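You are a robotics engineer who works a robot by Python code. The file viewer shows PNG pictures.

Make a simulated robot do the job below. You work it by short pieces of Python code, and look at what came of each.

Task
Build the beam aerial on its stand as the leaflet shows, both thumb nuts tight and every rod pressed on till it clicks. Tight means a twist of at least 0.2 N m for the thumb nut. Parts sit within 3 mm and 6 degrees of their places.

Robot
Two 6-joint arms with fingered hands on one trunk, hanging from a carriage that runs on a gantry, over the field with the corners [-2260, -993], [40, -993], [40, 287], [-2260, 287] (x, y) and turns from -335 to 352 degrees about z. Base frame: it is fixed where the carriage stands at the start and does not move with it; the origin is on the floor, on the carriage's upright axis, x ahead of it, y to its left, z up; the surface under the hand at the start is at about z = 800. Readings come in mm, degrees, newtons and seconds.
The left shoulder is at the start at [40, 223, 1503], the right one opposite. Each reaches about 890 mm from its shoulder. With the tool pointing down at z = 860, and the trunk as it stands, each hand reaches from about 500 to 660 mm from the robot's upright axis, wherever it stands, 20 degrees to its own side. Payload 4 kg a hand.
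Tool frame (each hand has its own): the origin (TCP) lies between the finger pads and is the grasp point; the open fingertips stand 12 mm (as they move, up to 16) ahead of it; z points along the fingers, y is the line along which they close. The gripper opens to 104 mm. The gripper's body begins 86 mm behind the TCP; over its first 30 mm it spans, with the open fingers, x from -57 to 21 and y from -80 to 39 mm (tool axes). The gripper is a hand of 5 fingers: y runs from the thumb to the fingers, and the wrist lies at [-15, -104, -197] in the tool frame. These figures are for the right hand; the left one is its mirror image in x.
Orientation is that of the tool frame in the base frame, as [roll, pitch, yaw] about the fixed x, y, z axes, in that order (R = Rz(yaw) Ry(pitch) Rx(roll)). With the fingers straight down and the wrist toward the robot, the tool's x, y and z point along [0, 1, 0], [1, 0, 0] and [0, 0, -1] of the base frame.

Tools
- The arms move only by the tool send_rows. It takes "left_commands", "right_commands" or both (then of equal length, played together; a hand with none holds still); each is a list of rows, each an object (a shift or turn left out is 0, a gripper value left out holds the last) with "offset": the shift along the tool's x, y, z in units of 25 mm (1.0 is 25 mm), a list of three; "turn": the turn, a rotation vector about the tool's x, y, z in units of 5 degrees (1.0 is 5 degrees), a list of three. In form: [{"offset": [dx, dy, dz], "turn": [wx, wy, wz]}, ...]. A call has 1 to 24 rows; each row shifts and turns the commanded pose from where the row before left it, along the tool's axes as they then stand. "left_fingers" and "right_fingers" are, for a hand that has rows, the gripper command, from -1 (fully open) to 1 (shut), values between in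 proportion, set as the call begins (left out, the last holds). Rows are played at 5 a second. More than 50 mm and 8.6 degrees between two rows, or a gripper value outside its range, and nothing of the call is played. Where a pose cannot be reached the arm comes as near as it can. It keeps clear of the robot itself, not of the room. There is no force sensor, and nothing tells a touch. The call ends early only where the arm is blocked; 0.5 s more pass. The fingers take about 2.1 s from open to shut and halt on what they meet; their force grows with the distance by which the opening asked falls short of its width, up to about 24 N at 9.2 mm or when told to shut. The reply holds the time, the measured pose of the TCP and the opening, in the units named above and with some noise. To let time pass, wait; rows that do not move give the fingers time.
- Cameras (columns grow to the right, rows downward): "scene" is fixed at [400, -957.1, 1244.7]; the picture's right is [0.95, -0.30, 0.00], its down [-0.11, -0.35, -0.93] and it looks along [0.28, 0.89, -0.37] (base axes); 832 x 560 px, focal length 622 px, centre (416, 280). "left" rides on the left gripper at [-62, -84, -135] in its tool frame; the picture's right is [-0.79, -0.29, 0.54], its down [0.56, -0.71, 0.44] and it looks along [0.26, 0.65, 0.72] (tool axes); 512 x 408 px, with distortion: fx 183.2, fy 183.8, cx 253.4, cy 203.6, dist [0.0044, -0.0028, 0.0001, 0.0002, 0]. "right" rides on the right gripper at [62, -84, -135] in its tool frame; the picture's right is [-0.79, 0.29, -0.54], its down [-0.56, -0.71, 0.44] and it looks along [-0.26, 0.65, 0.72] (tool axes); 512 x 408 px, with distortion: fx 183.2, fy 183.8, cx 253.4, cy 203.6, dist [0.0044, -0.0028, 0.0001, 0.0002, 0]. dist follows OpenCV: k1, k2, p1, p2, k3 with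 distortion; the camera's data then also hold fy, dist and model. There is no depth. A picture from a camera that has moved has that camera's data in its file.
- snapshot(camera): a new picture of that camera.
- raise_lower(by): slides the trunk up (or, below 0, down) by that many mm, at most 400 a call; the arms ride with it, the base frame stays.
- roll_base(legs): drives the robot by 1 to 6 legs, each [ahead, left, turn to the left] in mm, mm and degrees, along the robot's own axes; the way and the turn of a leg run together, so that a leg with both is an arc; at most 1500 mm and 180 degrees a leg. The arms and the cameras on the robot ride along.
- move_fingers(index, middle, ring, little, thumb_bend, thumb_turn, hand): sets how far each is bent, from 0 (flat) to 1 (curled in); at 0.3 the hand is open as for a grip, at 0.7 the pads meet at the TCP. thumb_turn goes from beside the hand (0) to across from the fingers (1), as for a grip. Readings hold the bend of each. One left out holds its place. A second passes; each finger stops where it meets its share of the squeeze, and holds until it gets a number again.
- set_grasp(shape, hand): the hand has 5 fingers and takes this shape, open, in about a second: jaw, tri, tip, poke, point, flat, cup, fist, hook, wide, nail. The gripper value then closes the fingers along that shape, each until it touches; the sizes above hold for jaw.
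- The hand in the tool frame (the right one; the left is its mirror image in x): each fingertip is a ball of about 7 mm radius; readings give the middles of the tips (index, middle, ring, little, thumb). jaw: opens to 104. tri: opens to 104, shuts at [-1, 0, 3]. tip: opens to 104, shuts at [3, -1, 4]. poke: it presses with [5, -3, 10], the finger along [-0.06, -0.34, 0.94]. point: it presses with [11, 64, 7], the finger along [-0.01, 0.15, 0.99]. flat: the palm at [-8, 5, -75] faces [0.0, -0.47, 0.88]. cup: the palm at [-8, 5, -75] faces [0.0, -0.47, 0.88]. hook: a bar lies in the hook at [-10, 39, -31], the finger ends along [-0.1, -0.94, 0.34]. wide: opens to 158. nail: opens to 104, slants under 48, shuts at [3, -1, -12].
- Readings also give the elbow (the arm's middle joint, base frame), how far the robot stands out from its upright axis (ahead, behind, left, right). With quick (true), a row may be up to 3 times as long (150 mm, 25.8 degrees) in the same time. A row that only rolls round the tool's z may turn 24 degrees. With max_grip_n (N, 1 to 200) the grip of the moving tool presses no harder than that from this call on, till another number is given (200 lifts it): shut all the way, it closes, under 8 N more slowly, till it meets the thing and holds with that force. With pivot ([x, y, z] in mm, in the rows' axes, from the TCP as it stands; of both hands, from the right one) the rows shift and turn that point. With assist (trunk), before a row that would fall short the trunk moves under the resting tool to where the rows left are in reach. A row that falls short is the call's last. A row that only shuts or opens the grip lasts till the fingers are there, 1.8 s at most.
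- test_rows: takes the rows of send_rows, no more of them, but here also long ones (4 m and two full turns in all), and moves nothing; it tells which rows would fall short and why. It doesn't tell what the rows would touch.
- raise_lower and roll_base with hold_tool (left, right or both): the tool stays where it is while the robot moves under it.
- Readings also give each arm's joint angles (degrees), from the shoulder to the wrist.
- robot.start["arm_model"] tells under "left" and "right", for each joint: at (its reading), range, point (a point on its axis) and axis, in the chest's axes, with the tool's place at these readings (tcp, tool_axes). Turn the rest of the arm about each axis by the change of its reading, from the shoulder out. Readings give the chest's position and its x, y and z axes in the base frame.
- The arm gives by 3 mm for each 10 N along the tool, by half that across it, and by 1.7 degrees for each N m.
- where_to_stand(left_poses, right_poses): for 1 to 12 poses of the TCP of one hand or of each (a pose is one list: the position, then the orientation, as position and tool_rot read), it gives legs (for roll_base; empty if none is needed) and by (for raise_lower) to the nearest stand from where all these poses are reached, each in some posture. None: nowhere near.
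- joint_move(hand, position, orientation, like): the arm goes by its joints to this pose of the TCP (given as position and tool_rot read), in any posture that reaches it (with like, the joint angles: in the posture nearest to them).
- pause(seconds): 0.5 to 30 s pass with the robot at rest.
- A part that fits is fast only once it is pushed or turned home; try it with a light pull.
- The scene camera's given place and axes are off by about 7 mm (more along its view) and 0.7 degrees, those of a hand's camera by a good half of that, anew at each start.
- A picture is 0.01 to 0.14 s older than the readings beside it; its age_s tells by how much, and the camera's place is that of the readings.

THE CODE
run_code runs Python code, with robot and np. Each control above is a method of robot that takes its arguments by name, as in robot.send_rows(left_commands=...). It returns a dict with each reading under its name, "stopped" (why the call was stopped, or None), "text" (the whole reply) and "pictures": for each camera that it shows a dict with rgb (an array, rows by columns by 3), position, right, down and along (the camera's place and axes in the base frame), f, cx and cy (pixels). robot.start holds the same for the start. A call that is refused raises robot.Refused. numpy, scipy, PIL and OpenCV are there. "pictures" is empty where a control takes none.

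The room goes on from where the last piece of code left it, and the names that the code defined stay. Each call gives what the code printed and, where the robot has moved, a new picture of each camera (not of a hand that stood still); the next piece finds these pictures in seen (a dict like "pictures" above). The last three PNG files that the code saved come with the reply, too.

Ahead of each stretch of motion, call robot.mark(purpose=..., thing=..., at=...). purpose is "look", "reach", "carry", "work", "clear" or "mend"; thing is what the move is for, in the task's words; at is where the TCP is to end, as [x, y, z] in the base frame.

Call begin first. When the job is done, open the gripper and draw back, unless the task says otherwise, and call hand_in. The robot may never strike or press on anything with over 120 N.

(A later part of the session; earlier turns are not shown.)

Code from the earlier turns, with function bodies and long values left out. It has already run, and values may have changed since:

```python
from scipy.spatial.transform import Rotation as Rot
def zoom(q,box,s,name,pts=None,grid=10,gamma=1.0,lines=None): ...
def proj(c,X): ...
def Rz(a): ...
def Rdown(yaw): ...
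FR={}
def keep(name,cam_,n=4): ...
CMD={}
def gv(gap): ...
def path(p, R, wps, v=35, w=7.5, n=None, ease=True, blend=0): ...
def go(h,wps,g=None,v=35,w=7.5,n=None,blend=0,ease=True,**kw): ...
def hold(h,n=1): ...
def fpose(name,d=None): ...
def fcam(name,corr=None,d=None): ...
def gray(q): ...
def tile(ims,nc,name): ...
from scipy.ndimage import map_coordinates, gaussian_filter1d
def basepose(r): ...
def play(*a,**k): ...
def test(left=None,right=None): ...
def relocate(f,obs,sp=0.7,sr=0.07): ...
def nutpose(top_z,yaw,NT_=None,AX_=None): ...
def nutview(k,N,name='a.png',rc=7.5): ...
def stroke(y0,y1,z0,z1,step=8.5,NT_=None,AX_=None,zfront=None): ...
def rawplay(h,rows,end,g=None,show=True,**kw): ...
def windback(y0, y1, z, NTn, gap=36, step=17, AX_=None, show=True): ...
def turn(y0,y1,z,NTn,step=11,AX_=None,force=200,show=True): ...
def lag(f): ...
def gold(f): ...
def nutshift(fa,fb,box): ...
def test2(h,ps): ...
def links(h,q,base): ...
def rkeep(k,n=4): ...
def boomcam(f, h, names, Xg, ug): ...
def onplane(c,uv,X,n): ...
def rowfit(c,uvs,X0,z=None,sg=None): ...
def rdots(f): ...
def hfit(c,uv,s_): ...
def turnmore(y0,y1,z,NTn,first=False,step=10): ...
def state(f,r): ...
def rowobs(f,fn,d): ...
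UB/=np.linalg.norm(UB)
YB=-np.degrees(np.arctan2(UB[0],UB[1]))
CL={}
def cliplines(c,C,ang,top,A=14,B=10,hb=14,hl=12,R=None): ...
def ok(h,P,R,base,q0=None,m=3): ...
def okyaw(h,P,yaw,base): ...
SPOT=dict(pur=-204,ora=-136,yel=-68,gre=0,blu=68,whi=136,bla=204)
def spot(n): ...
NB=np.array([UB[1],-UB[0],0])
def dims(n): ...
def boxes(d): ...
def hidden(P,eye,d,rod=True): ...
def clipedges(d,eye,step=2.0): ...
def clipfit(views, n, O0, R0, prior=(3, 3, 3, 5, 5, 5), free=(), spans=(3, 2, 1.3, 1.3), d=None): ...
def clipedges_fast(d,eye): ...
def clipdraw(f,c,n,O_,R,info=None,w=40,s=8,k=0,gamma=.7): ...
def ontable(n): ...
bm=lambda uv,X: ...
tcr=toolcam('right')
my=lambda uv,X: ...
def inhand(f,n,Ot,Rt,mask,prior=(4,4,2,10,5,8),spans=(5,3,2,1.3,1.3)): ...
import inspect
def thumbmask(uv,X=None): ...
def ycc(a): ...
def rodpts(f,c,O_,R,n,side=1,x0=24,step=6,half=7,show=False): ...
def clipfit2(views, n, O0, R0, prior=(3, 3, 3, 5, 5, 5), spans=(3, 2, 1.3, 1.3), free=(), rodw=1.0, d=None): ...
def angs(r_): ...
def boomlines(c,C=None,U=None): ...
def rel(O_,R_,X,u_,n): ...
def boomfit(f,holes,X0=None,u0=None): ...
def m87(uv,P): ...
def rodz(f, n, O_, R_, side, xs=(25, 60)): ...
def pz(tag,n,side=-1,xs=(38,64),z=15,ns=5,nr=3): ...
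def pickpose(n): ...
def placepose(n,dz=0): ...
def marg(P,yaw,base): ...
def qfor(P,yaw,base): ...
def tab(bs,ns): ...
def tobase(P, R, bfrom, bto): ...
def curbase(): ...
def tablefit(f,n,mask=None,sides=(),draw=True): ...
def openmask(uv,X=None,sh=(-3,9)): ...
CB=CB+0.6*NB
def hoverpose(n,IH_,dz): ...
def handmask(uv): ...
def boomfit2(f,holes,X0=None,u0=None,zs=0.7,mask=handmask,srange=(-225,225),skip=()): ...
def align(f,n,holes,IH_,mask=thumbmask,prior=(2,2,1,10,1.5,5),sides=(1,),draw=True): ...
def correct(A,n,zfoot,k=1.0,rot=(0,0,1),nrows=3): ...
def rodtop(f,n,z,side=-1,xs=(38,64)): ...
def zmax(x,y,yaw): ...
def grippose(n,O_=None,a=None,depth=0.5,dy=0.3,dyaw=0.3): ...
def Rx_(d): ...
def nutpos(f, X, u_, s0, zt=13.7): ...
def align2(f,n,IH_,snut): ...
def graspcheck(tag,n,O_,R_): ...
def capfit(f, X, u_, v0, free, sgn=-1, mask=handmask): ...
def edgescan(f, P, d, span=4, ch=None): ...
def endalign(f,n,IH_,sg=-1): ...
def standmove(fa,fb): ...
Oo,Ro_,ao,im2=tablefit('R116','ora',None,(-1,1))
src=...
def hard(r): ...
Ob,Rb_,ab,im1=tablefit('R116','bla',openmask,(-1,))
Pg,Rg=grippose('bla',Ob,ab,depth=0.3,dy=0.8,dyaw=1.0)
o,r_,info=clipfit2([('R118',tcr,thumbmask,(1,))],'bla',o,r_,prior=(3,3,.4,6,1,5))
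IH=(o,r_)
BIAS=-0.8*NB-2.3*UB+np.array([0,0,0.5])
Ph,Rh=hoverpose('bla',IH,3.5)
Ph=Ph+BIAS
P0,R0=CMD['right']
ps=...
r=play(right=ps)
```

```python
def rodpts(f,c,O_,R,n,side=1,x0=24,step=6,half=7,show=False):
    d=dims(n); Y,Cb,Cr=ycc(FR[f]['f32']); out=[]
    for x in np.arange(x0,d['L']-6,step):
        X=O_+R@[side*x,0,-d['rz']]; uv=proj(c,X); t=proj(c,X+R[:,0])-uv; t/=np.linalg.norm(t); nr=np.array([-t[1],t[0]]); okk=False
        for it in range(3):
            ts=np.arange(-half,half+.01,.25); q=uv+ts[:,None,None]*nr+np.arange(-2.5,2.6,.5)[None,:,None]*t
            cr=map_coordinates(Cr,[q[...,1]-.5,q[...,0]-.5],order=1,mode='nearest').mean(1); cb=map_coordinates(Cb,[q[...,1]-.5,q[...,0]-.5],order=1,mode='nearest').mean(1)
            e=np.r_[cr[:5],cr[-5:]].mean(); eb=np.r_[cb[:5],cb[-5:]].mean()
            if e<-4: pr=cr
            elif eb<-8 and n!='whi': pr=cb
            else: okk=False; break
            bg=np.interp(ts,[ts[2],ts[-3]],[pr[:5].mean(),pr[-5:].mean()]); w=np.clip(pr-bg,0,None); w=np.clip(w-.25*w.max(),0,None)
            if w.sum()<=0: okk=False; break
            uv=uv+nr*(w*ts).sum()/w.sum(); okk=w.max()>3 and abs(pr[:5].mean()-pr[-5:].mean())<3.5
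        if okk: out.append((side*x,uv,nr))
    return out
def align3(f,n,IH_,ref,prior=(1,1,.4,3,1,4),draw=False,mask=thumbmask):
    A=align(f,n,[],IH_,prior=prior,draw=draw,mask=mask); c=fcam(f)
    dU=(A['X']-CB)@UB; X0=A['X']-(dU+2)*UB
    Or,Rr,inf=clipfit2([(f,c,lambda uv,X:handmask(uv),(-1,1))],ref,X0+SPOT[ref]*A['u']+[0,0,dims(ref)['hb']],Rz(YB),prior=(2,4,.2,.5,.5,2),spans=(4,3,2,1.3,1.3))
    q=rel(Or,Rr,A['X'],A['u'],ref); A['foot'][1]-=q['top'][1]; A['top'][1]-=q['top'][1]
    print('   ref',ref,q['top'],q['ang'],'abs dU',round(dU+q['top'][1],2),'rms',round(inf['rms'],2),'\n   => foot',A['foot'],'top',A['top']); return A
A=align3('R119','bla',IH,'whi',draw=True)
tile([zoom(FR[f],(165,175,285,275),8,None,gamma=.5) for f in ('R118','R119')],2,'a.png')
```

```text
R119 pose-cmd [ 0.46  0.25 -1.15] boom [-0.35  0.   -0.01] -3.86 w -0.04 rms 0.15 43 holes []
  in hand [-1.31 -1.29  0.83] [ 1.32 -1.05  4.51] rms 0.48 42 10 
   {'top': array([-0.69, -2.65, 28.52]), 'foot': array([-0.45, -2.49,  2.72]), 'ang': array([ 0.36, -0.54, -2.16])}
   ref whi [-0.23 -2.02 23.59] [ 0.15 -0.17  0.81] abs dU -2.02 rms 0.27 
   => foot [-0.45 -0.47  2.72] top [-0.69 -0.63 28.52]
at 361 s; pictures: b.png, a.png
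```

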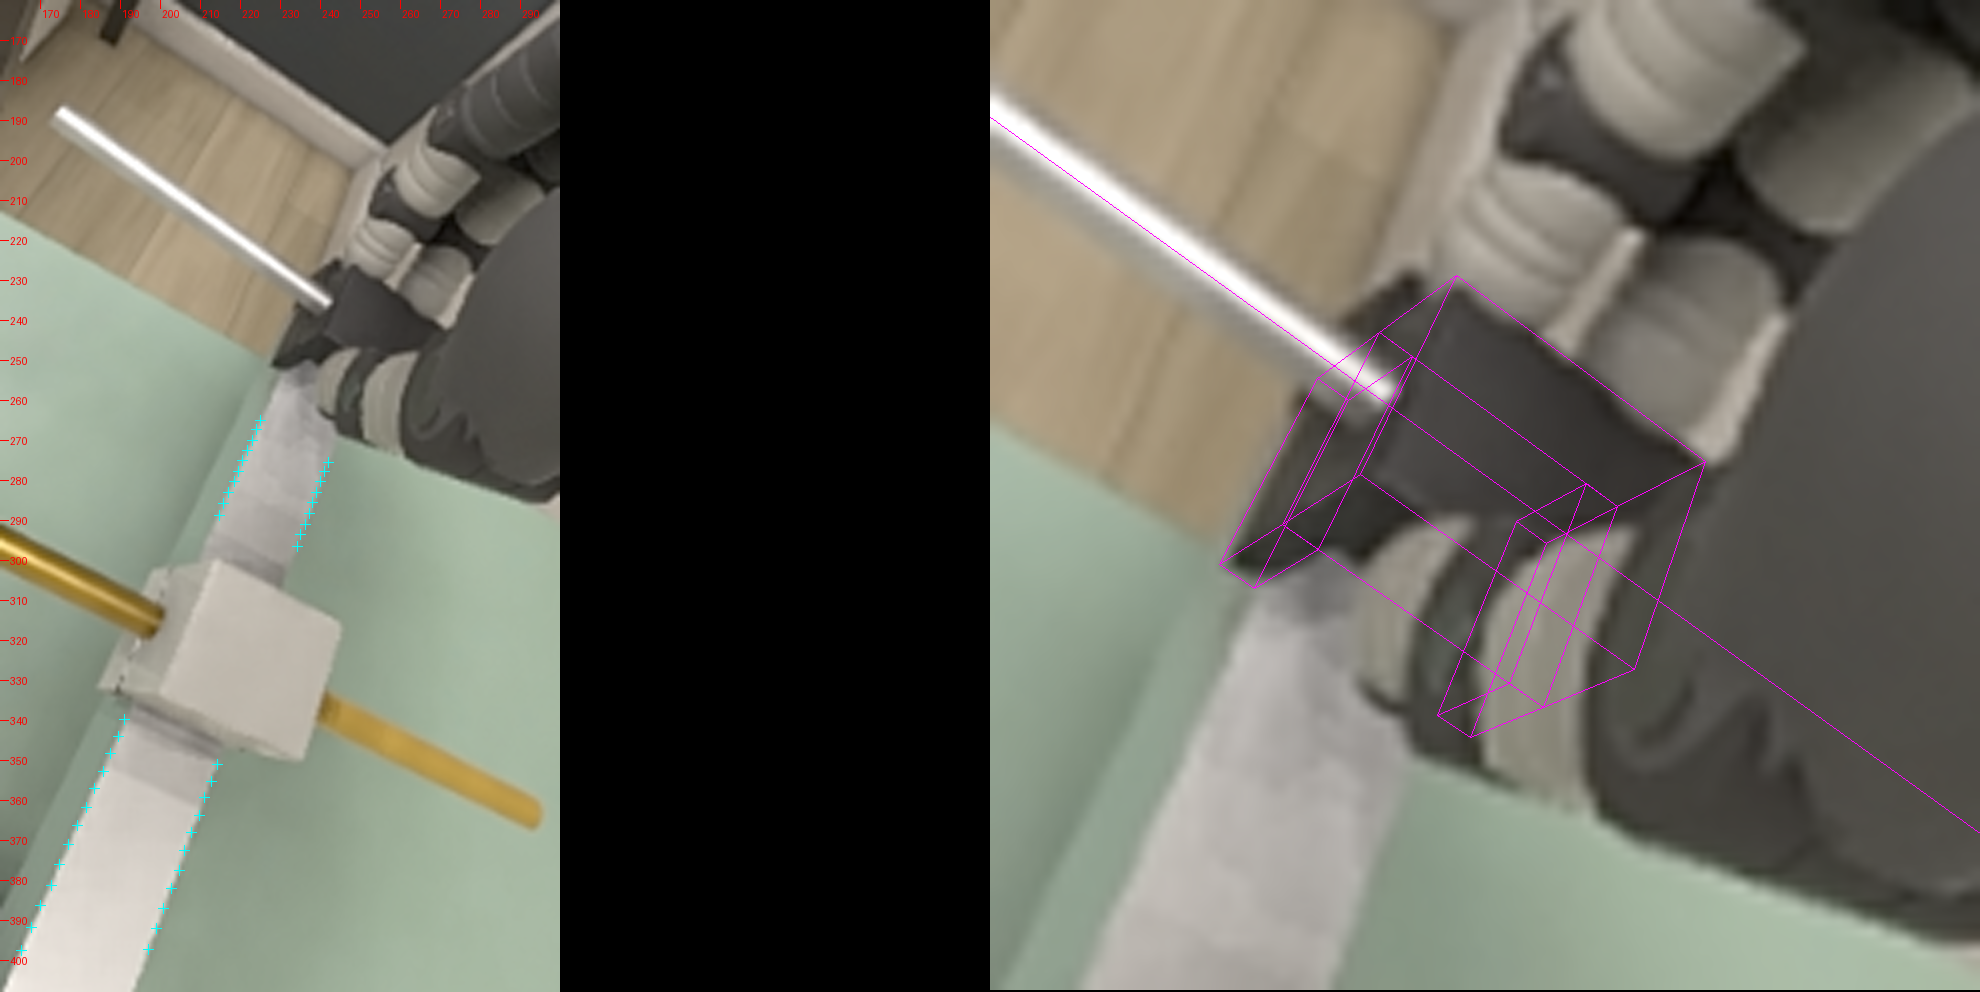

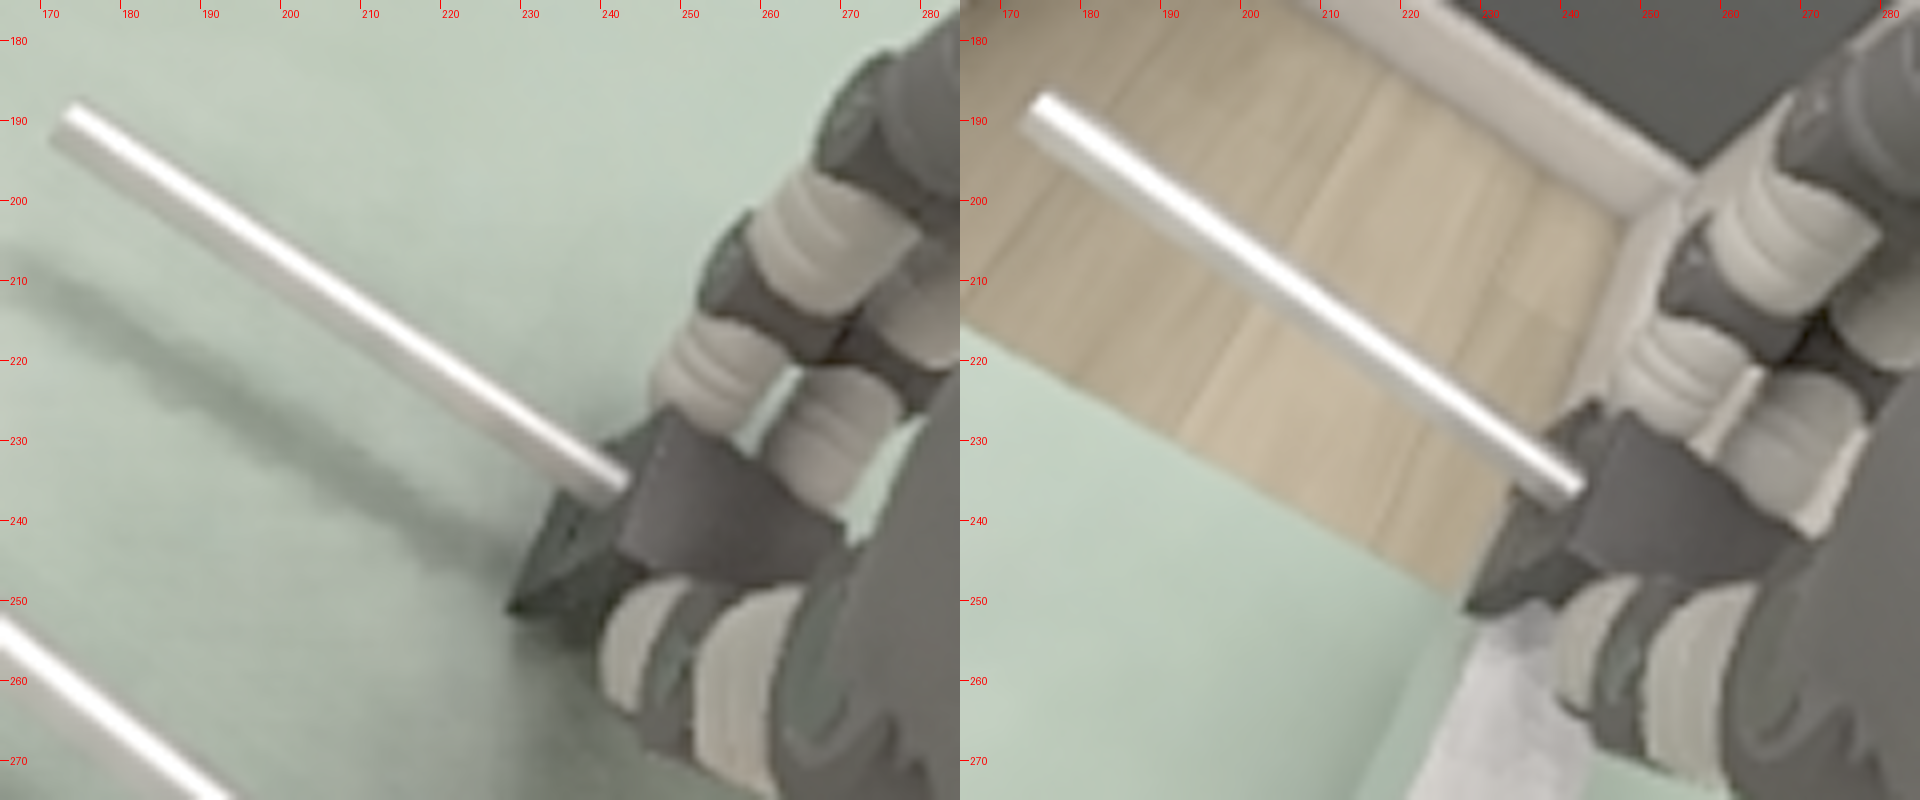

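```python
def rodends(f,n,O_,R_):
    c=fcam(f); d=dims(n); out=[]
    for s_ in(-1,1):
        ts=np.arange(-8,8.01,.1); prof=[]
        for dz in (-1,0,1,2):
            q=proj(c,O_+R_@[s_*d['L'],0,-d['rz']+dz]+ts[:,None]*R_[:,0]); prof.append(map_coordinates(gray(FR[f]),[q[:,1]-.5,q[:,0]-.5],order=1))
        pr=np.mean(prof,0); g=np.abs(np.gradient(gaussian_filter1d(pr,6))); k=g.argmax(); w=np.clip(g-.5*g[k],0,None)*(np.abs(ts-ts[k])<3); out.append((w*ts).sum()/w.sum())
    return np.round(out,2),round(float(np.mean(out)),2)
for n,z in [('whi',23.6),('gre',13.6),('yel',13.6),('pur',13.6),('bla',28.5)]: print(n,rodends('sc119',n,spot(n)+[0,0,z],Rz(YB-(2 if n=='bla' else 0))))
def blkmask(uv,X=None): return thumbmask(uv)|((uv[:,0]<246)&(uv[:,1]<243))
A=align3('R119','bla',(A['o'],A['r']),'whi',mask=blkmask)
```

```text
whi (array([-0.12, -0.72]), -0.42)
gre (array([-1.68,  0.46]), -0.61)
yel (array([-0.67,  0.04]), -0.31)
pur (array([-0.12,  0.23]), 0.06)
bla (array([-0.23, -0.26]), -0.24)
R119 pose-cmd [ 0.46  0.25 -1.15] boom [-0.35  0.   -0.01] -3.86 w -0.04 rms 0.15 43 holes []
  in hand [-1.4  -1.47  0.89] [ 0.21 -1.26  4.7 ] rms 0.4 28 10 
   {'top': array([-0.6 , -2.82, 28.45]), 'foot': array([-0.26, -2.17,  2.67]), 'ang': array([ 1.47, -0.73, -2.36])}
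   ref whi [-0.23 -2.02 23.59] [ 0.15 -0.17  0.81] abs dU -2.02 rms 0.27 
   => foot [-0.26 -0.15  2.67] top [-0.6  -0.8  28.45]
at 361 s; pictures: none, as the robot has not moved
```

```python
A['foot'][:2]=[-0.1,-0.3]; A['ang'][:]=[0.7,-0.6,-2.2]
Pn,Rn=correct(A,'bla',0.8,k=1,rot=(0.7,0.8,1)); print(Pn-CMD['right'][0])
r=go('right',[(Pn,Rn)],n=3)
keep('R120','right',10); keep('sc120','scene',6)
A=align3('R120','bla',(A['o'],A['r']),'whi',mask=blkmask)
print(rodends('sc120','bla',spot('bla')+[0,0,26.5],Rz(YB)),rodends('sc120','whi',spot('whi')+[0,0,23.6],Rz(YB)))
```

```text
[ 0.34  0.43 -1.85]
t=361.7 stopped=None base=[40.4, 18.9, 41.4] chest=[37.6, 17.2, 1329.6]
 right: p=[666.8, 379.0, 938.5] rot=[178.8, -0.9, -179.4] gap=17.1 q=[54.6, -3.6, 0.0, 42.2, 26.9, -71.3, -49.3]
   tips=[[7.5, 16.5, 3.6], [-10.3, 16.2, 3.7], [-26.8, -5.9, -65.8], [-42.2, -7.0, -70.3], [-0.4, -14.7, 2.8]] bend=[0.63, 0.63, 1.0, 1.0, 0.64, 1.0]
   read-cmd right [-1.3   1.03 -0.49] [-0.12 -0.06 -0.  ]
R120 pose-cmd [-0.54  0.58 -0.87] boom [-0.88  0.   -0.02] -3.97 w -0.07 rms 0.14 44 holes []
  in hand [-1.56 -1.56  0.91] [-0.65 -1.37  4.2 ] rms 0.39 28 10 
   {'top': array([-0.96, -2.13, 26.86]), 'foot': array([-0.84, -1.24,  1.08]), 'ang': array([ 1.97, -0.27,  0.34])}
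   ref whi [-0.22 -2.38 23.58] [ 0.08 -0.23  0.83] abs dU -2.38 rms 0.28 
   => foot [-0.84  1.14  1.08] top [-0.96  0.25 26.86]
(array([-0.43, -1.5 ]), -0.97) (array([-0.1 , -0.55]), -0.33)
at 362 s; pictures: scene
```

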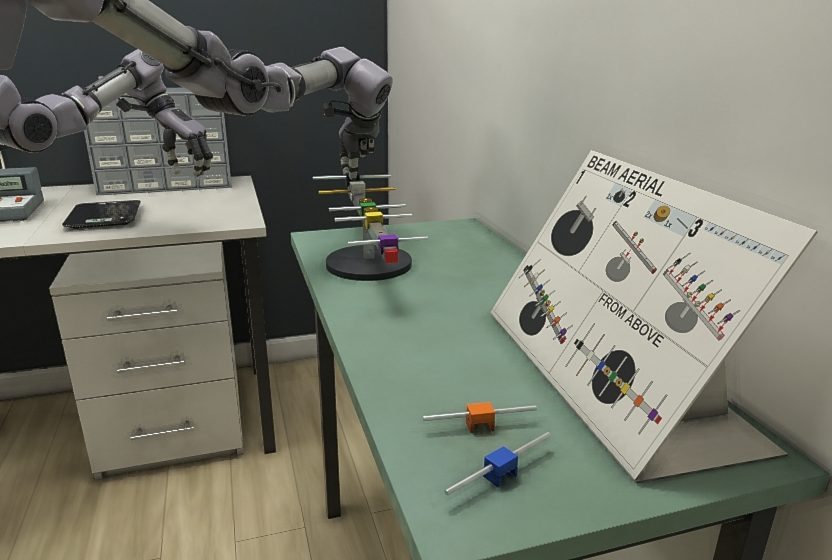

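```python
P0,R0=CMD['right']
P1=P0+0.6*NB-0.5*UB+[0,0,-0.4]
ps=[(P1,R0)]+path(P1,R0,[(P1+[0,0,-8.0],None)],n=5)
r=play(right=ps)
keep('R121','right',10); keep('sc121','scene',6)
A=align3('R121','bla',(A['o'],A['r']),'whi',mask=blkmask)
print([rodtop(f,'bla',z,-1,(50,78)) for f,z in [('sc119',28),('sc120',27),('sc121',19)]])
tile([zoom(FR['R121'],(210,220,280,290),12,None,gamma=.5),zoom(FR['sc121'],(332,160,372,200),21,None,gamma=.6)],2,'a.png')
```

```text
t=363.2 stopped=None base=[40.4, 18.9, 41.4] chest=[37.7, 17.2, 1329.6]
 right: p=[667.5, 378.2, 930.3] rot=[178.7, -0.9, -179.4] gap=17.0 q=[54.5, -3.5, 0.0, 40.9, 27.2, -70.0, -50.1]
   tips=[[7.5, 16.5, 3.6], [-10.3, 16.2, 3.7], [-26.8, -5.9, -65.8], [-42.2, -7.0, -70.3], [-0.4, -14.7, 2.8]] bend=[0.63, 0.63, 1.0, 1.0, 0.64, 1.0]
   read-cmd right [-1.16  0.77 -0.29] [-0.02 -0.06 -0.  ]
R121 pose-cmd [-0.72  0.49 -0.95] boom [-0.57 -0.   -0.02] -3.86 w -0.05 rms 0.09 40 holes []
  in hand [-1.95 -1.33  0.9 ] [-0.31 -1.92  3.63] rms 0.4 28 10 
   {'top': array([-0.09, -2.47, 18.38]), 'foot': array([ 0.32, -1.7 , -7.41]), 'ang': array([ 1.69, -0.91,  0.77])}
   ref whi [-0.24 -1.75 23.58] [ 0.08 -0.16  0.89] abs dU -1.75 rms 0.26 
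   => foot [ 0.32  0.05 -7.41] top [-0.09 -0.72 18.38]
[np.float64(29.88), np.float64(28.99), np.float64(18.46)]
at 363 s; pictures: scene, right, a.png
```

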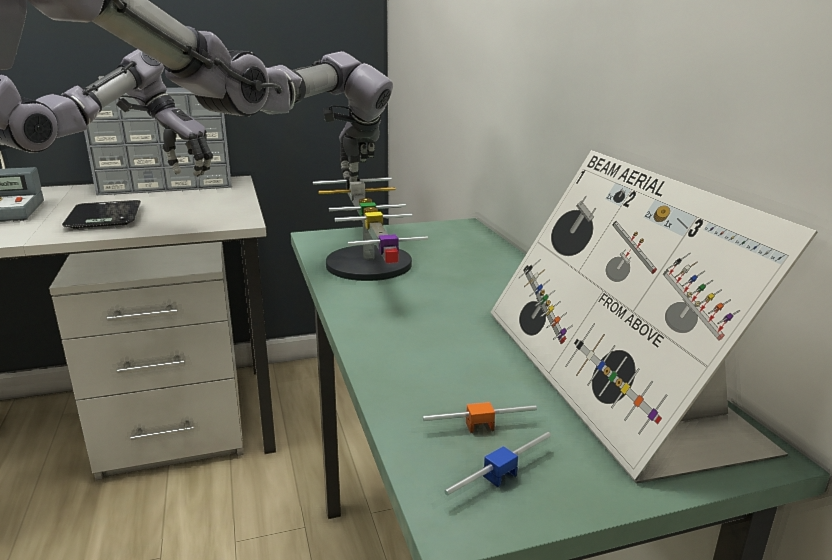

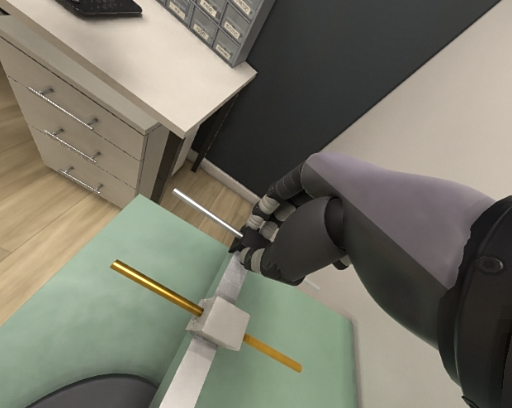

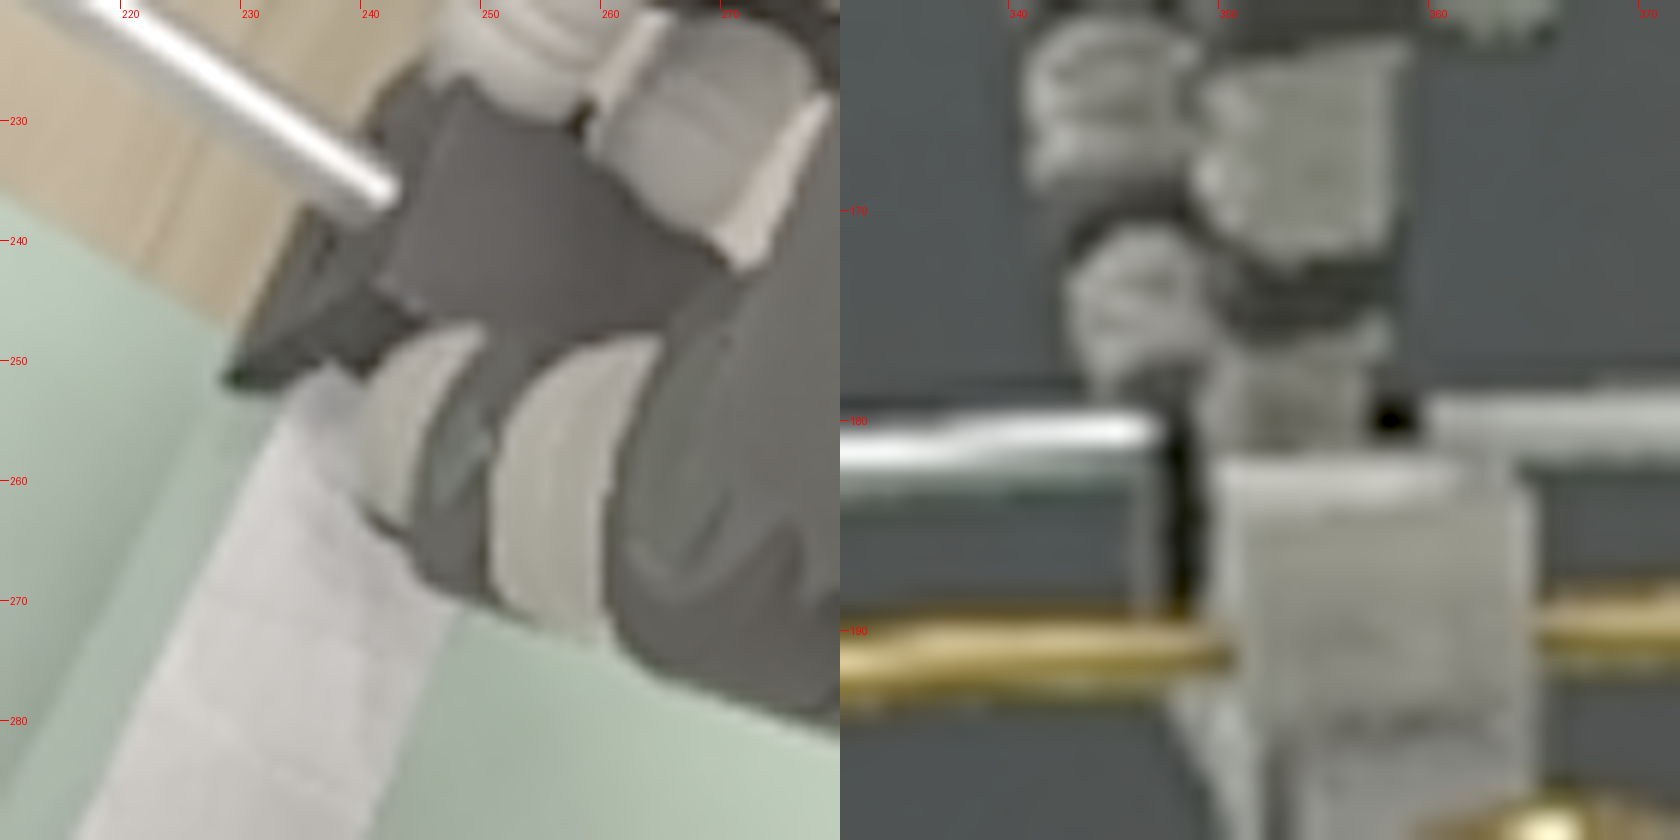

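```python
P0,R0=CMD['right']
robot.mark(purpose='work',thing='black rod clip',at=[float(x) for x in P0+[0,0,-7.4]])
r=go('right',[(P0+0.2*UB+[0,0,-7.4],None)],n=5)
keep('R122','right',8); keep('sc122','scene',6)
A=align3('R122','bla',(A['o'],A['r']),'whi',mask=blkmask)
standmove('sc121','sc122')
print([rodtop(f,'bla',z,-1,(50,78)) for f,z in [('sc122',14)]],[rodtop(f,'bla',z,1,(30,62)) for f,z in [('sc121',18),('sc122',14)]])
tile([zoom(FR[f],(305,165,405,200),16,None,gamma=.7) for f in ('sc121','sc122')],1,'a.png')
```

```text
t=364.4 stopped=None base=[40.4, 18.9, 41.4] chest=[37.8, 17.0, 1329.7]
 right: p=[667.6, 379.2, 924.8] rot=[178.8, -0.9, -179.4] gap=17.0 q=[54.9, -3.5, 0.0, 39.2, 27.4, -68.9, -50.7]
   tips=[[7.0, 15.7, 3.9], [-10.3, 16.2, 3.7], [-26.8, -5.9, -65.8], [-42.2, -7.0, -70.3], [0.2, -15.7, 3.5]] bend=[0.63, 0.64, 1.0, 1.0, 0.64, 1.0]
   read-cmd right [-1.08  1.57  1.61] [-0.12 -0.06 -0.  ]
R122 pose-cmd [-0.97  0.15  1.37] boom [-0.81 -0.   -0.  ] -3.86 w -0.01 rms 0.13 37 holes []
  in hand [-2.   -1.39  0.93] [-0.52 -2.02  4.21] rms 0.41 29 10 
   {'top': array([-0.  , -2.68, 13.26]), 'foot': array([  0.45,  -1.87, -12.52]), 'ang': array([ 1.81, -1.  ,  0.19])}
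   ref whi [-0.21 -1.94 23.6 ] [ 0.06 -0.18  0.77] abs dU -1.94 rms 0.27 
   => foot [  0.45   0.08 -12.52] top [-0.   -0.74 13.26]
sc121 sc122 {'white': array([0.3 , 0.57], dtype=float32), 'cap': array([-0.11, -0.02], dtype=float32), 'discL': array([-0.,  0.], dtype=float32), 'discR': array([-0.01,  0.01], dtype=float32), 'nut': array([ 0.02, -0.  ], dtype=float32)}
[np.float64(13.75)] [np.float64(18.77), np.float64(13.28)]
at 364 s; pictures: scene, right, a.png
```

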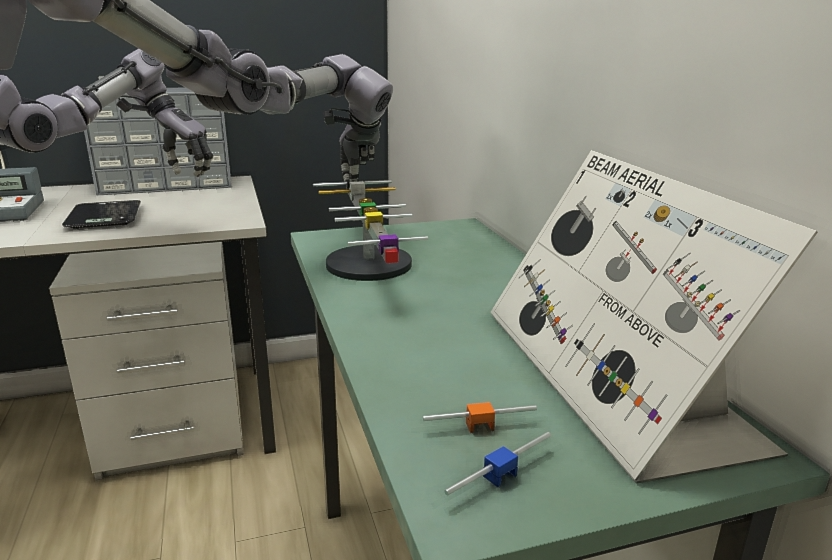

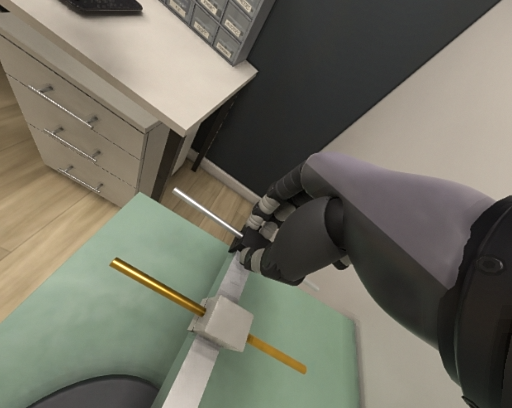

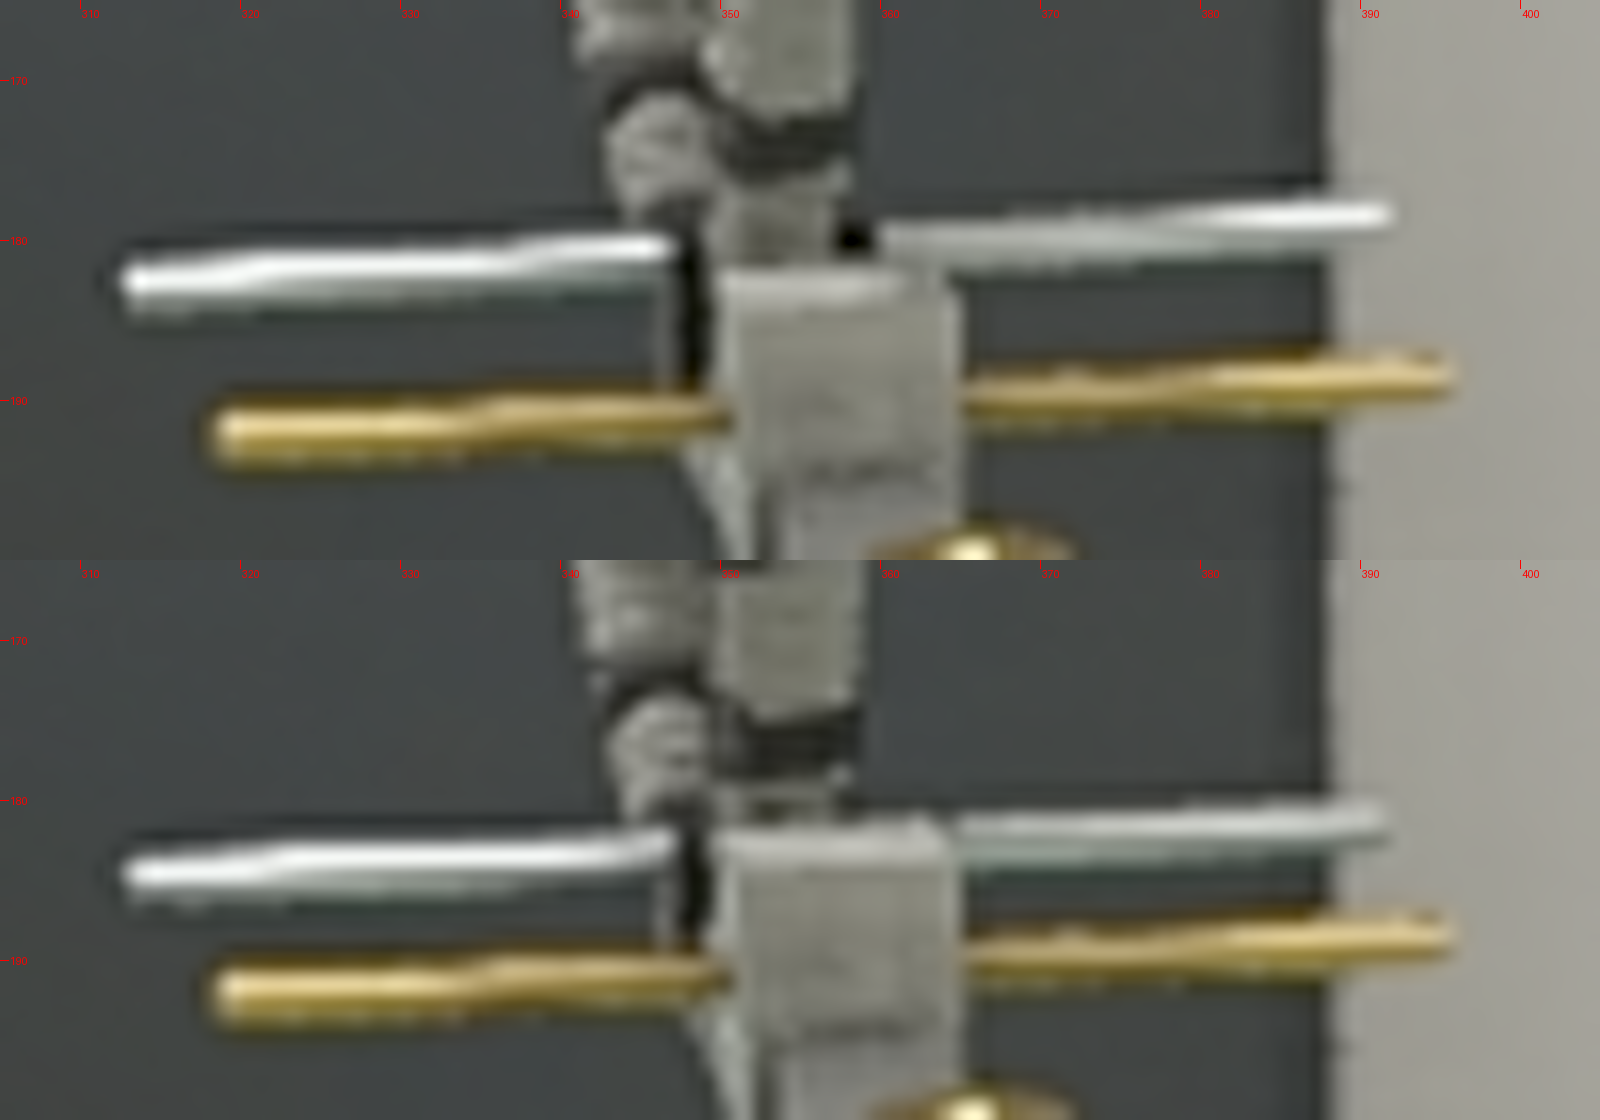

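```python
P0,R0=CMD['right']
ps=[(P0+[0,0,2.0],R0)]+path(P0+[0,0,2.0],R0,[(P0+[0,0,6.5],None)],n=3)
r=play(right=ps,rf=1,max_grip_n=2)
keep('R123','right',6); keep('sc123','scene',6)
print('black',[(rodtop(f,'bla',14,-1,(50,78)),rodtop(f,'bla',14,1,(30,62))) for f in ('sc122','sc123')],'hand',fpose('R123')[0]-fpose('R122')[0])
standmove('sc122','sc123')
```

```text
t=365.6 stopped=None base=[40.4, 18.9, 41.4] chest=[37.4, 17.1, 1329.6]
 right: p=[667.1, 378.9, 929.4] rot=[178.7, -0.9, -179.4] gap=17.6 q=[54.6, -3.6, 0.0, 40.4, 27.2, -69.7, -50.2]
   tips=[[7.2, 16.6, 3.4], [-10.0, 16.3, 4.5], [-26.5, -6.2, -62.0], [-42.1, -9.0, -67.2], [-0.1, -16.3, 3.6]] bend=[0.62, 0.63, 0.99, 1.0, 0.64, 1.0]
   read-cmd right [-1.58  1.27 -0.29] [-0.02 -0.06 -0.  ]
black [(np.float64(13.75), np.float64(13.28)), (np.float64(13.66), np.float64(13.8))] hand [-0.8   0.55  3.79]
sc122 sc123 {'white': array([0.07, 0.08], dtype=float32), 'cap': array([0.06, 0.05], dtype=float32), 'discL': array([-0.01, -0.01], dtype=float32), 'discR': array([0.01, 0.01], dtype=float32), 'nut': array([ 0.06, -0.04], dtype=float32)}
at 366 s; pictures: scene, right
```

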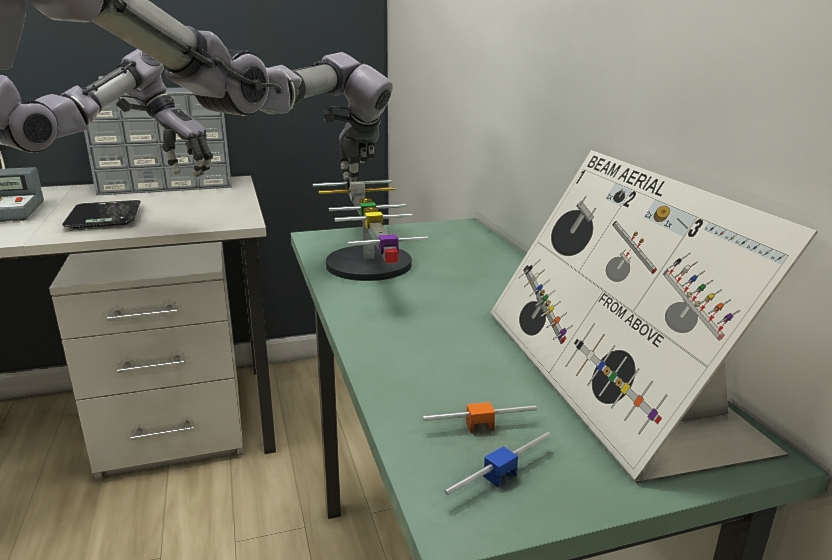

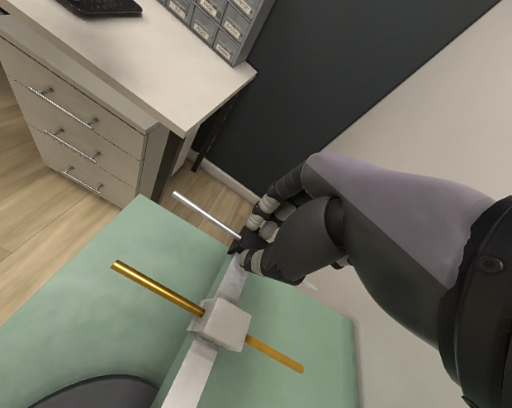

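```python
PLACED=['yel','whi','gre','pur','bla']
P0,R0=CMD['right']
Pg,Rg=grippose('ora',dy=0.5,dyaw=1.5)
P1=P0+[0,0,24]
ps2=path(P1,R0,[(np.array([667,345,966.]),None),(np.array([668,60,965.]),None),(np.array([694,-55,956.]),Rdown(87)),(np.array([704,-110,928.]),None),(np.array([695,-205,884.]),None),(np.array([672,-320,862.]),Rg),(Pg+[2,14,30],Rg),(Pg+[0,0,26],Rg)],v=44,blend=0.5)
ps1=hold('right',1)+path(P0,R0,[(P1,None)],n=2,ease=False)
print(len(ps2),test(right=(ps1+ps2)[:24]))
robot.mark(purpose='clear',thing='black rod clip',at=[float(x) for x in P1])
r=play(right=ps1,rf=gv(32),max_grip_n=12,show=())
robot.mark(purpose='reach',thing='orange rod clip',at=[float(x) for x in Pg])
r=play(right=ps2)
keep('R124','right',8); keep('sc124','scene',8)
Oo,Ro_,ao,im1=tablefit('R124','ora',openmask,(-1,))
Ou,Ru_,au,im2=tablefit('R124','blu',None,(-1,1))
tile([im1,im2],2,'a.png')
standmove('sc116','sc124'); print('black',rodtop('sc124','bla',14,-1,(50,78)),rodtop('sc124','bla',14,1,(30,62)))
```

```text
20 every row is in reach
t=367.6 stopped=None base=[40.4, 18.9, 41.4] chest=[37.7, 17.2, 1329.6]
   read-cmd right [-2.08  0.77  1.81] [-0.02 -0.06 -0.  ]
t=372.1 stopped=None base=[40.4, 18.9, 41.4] chest=[37.7, 17.2, 1329.6]
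 right: p=[656.8, -387.5, 852.7] rot=[180.0, -0.1, 174.8] gap=33.1 q=[-25.8, 73.9, 0.0, 46.2, 138.1, -68.9, -110.7]
   tips=[[7.7, 22.8, 3.8], [-10.0, 23.2, 3.7], [-25.9, -6.8, -54.3], [-41.6, -10.2, -62.7], [-0.7, -24.2, 2.2]] bend=[0.58, 0.58, 0.95, 0.96, 0.56, 1.0]
   read-cmd right [ 0.28  2.15 -0.1 ] [0.01 0.1  0.24]
ora [ 657.9  -389.8   826.09] -7.26 was [ 657.77 -389.26  826.3 ] -6.94 rms 0.3 54 7
blu [ 644.41 -476.5   826.07] 20.93 was [ 646.17 -474.86  826.3 ] 21.57 rms 0.28 76 0
sc116 sc124 {'white': array([0.63, 0.15], dtype=float32), 'cap': array([ 0.19, -0.01], dtype=float32), 'discL': array([-0., -0.], dtype=float32), 'discR': array([ 0.01, -0.  ], dtype=float32), 'nut': array([-0.05,  0.02], dtype=float32)}
black 13.59 14.34
at 372 s; pictures: scene, right, a.png
```

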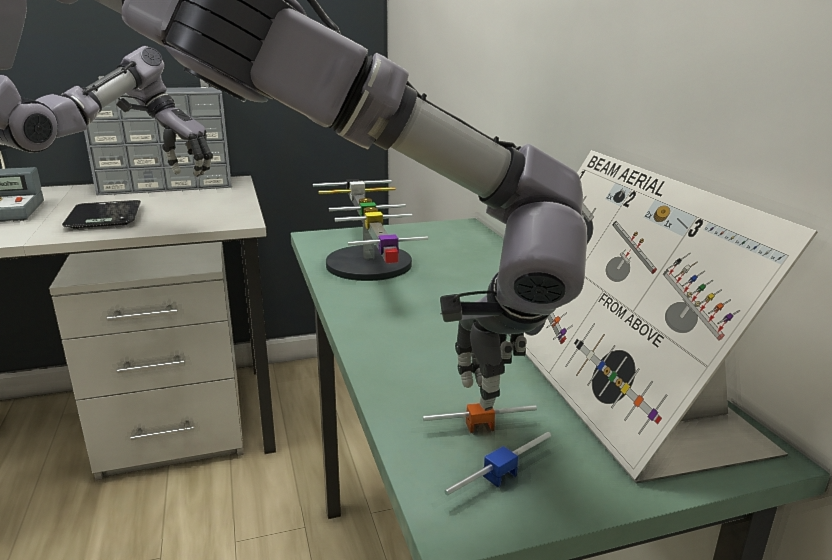

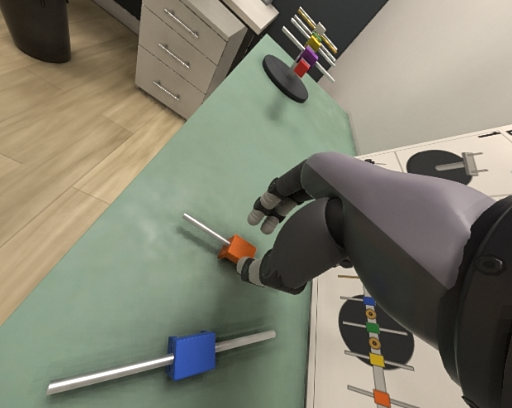

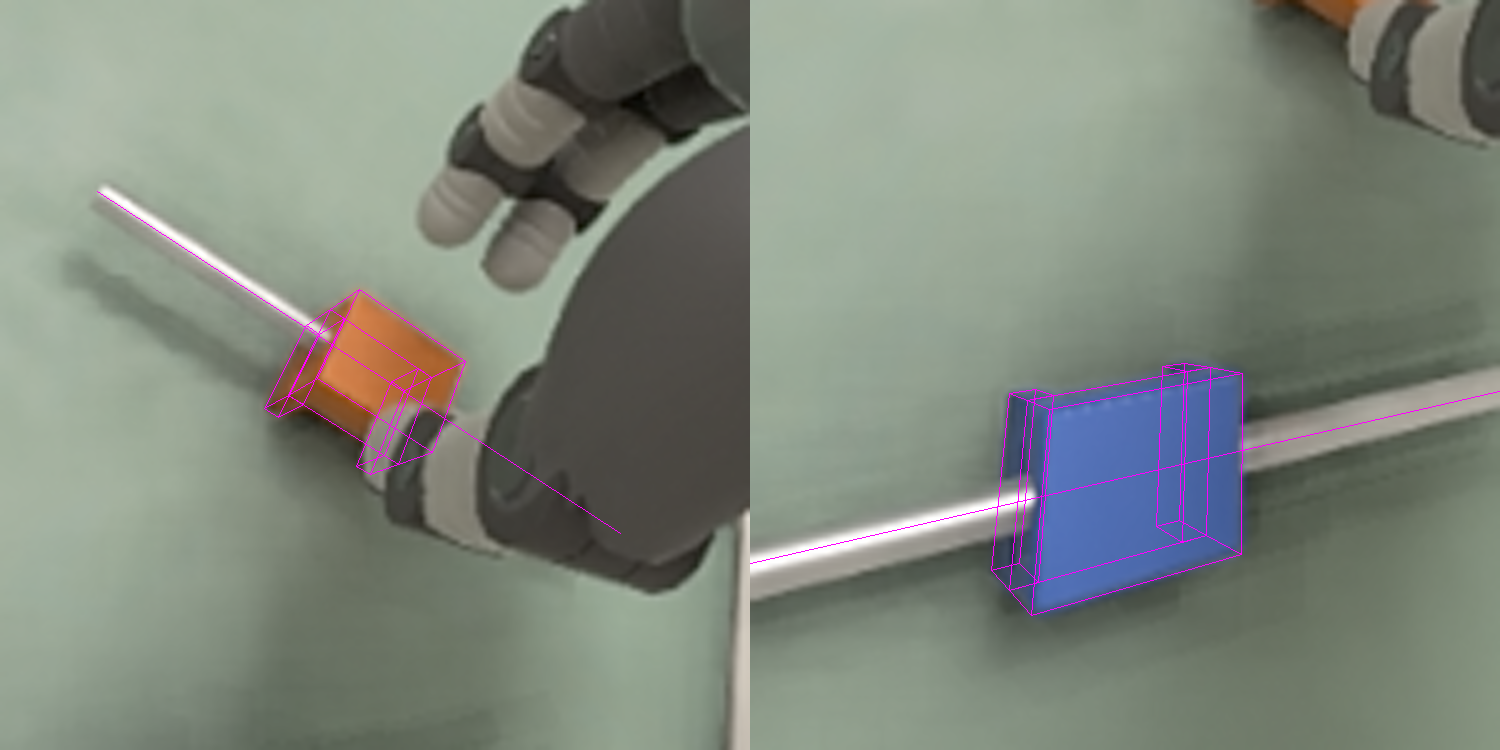

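```python
CL['blu']['c']=np.r_[Ou[:2],820.3]; CL['blu']['ang']=21.3
Oo[2]=826.3
Pg,Rg=grippose('ora',Oo,ao,depth=0.2,dy=0.8,dyaw=1.8); print(Pg)
r=go('right',[(Pg+[0,0,14],Rg),(Pg,Rg)],v=10)
o,r_,info=graspcheck('125','ora',Oo,Ro_)
assert abs(o[0]+1.2)<2.2 and abs(o[1])<2.5 and abs(o[2]-.3)<1.2
r=play(right=hold('right',1),rf=1,max_grip_n=12)
keep('R126','right',8)
o,r_,info=clipfit2([('R126',tcr,thumbmask,(1,))],'ora',o,r_,prior=(3,3,.4,6,1,5)); print(o,angs(r_),info['rms'],info['n'])
clipdraw('R126',tcr,'ora',o,r_,info,w=70,s=7).save('a.png')
```

```text
[ 656.63 -390.48  826.5 ]
t=373.3 stopped=None base=[40.4, 18.9, 41.4] chest=[37.6, 17.2, 1329.6]
 right: p=[656.8, -388.6, 826.7] rot=[-179.9, -0.1, 174.8] gap=33.1 q=[-13.9, 67.6, 0.0, 38.8, 125.7, -73.3, -111.2]
   tips=[[7.7, 22.8, 3.8], [-10.0, 23.2, 3.7], [-25.9, -6.8, -54.3], [-41.6, -10.2, -62.7], [-0.7, -24.2, 2.2]] bend=[0.58, 0.58, 0.95, 0.96, 0.56, 1.0]
   read-cmd right [0.17 1.88 0.2 ] [-0.09  0.11  0.26]
by pose [-1.36 -0.44 -0.03] [-0.06 -0.14  2.05]
by picture [-1.15 -1.35  0.16] [ 0.   -0.16  1.91]
t=374.8 stopped=None base=[40.4, 18.9, 41.4] chest=[37.6, 17.2, 1329.6]
 right: p=[656.7, -389.2, 827.8] rot=[-179.9, -0.1, 174.8] gap=18.6 q=[-13.9, 67.6, 0.0, 38.6, 125.6, -73.4, -111.3]
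   tips=[[6.8, 13.3, 4.2], [-9.6, 14.2, 2.5], [-26.3, -7.2, -60.2], [-42.3, -10.1, -66.2], [-1.3, -18.1, 2.6]] bend=[0.65, 0.65, 0.98, 0.99, 0.61, 1.0]
   read-cmd right [0.07 1.28 1.3 ] [-0.09  0.11  0.26]
[-2.3  -3.15  0.17] [ 0.47 -0.68 -1.05] 0.32939099448156045 39
at 375 s; pictures: scene, right, a.png
```

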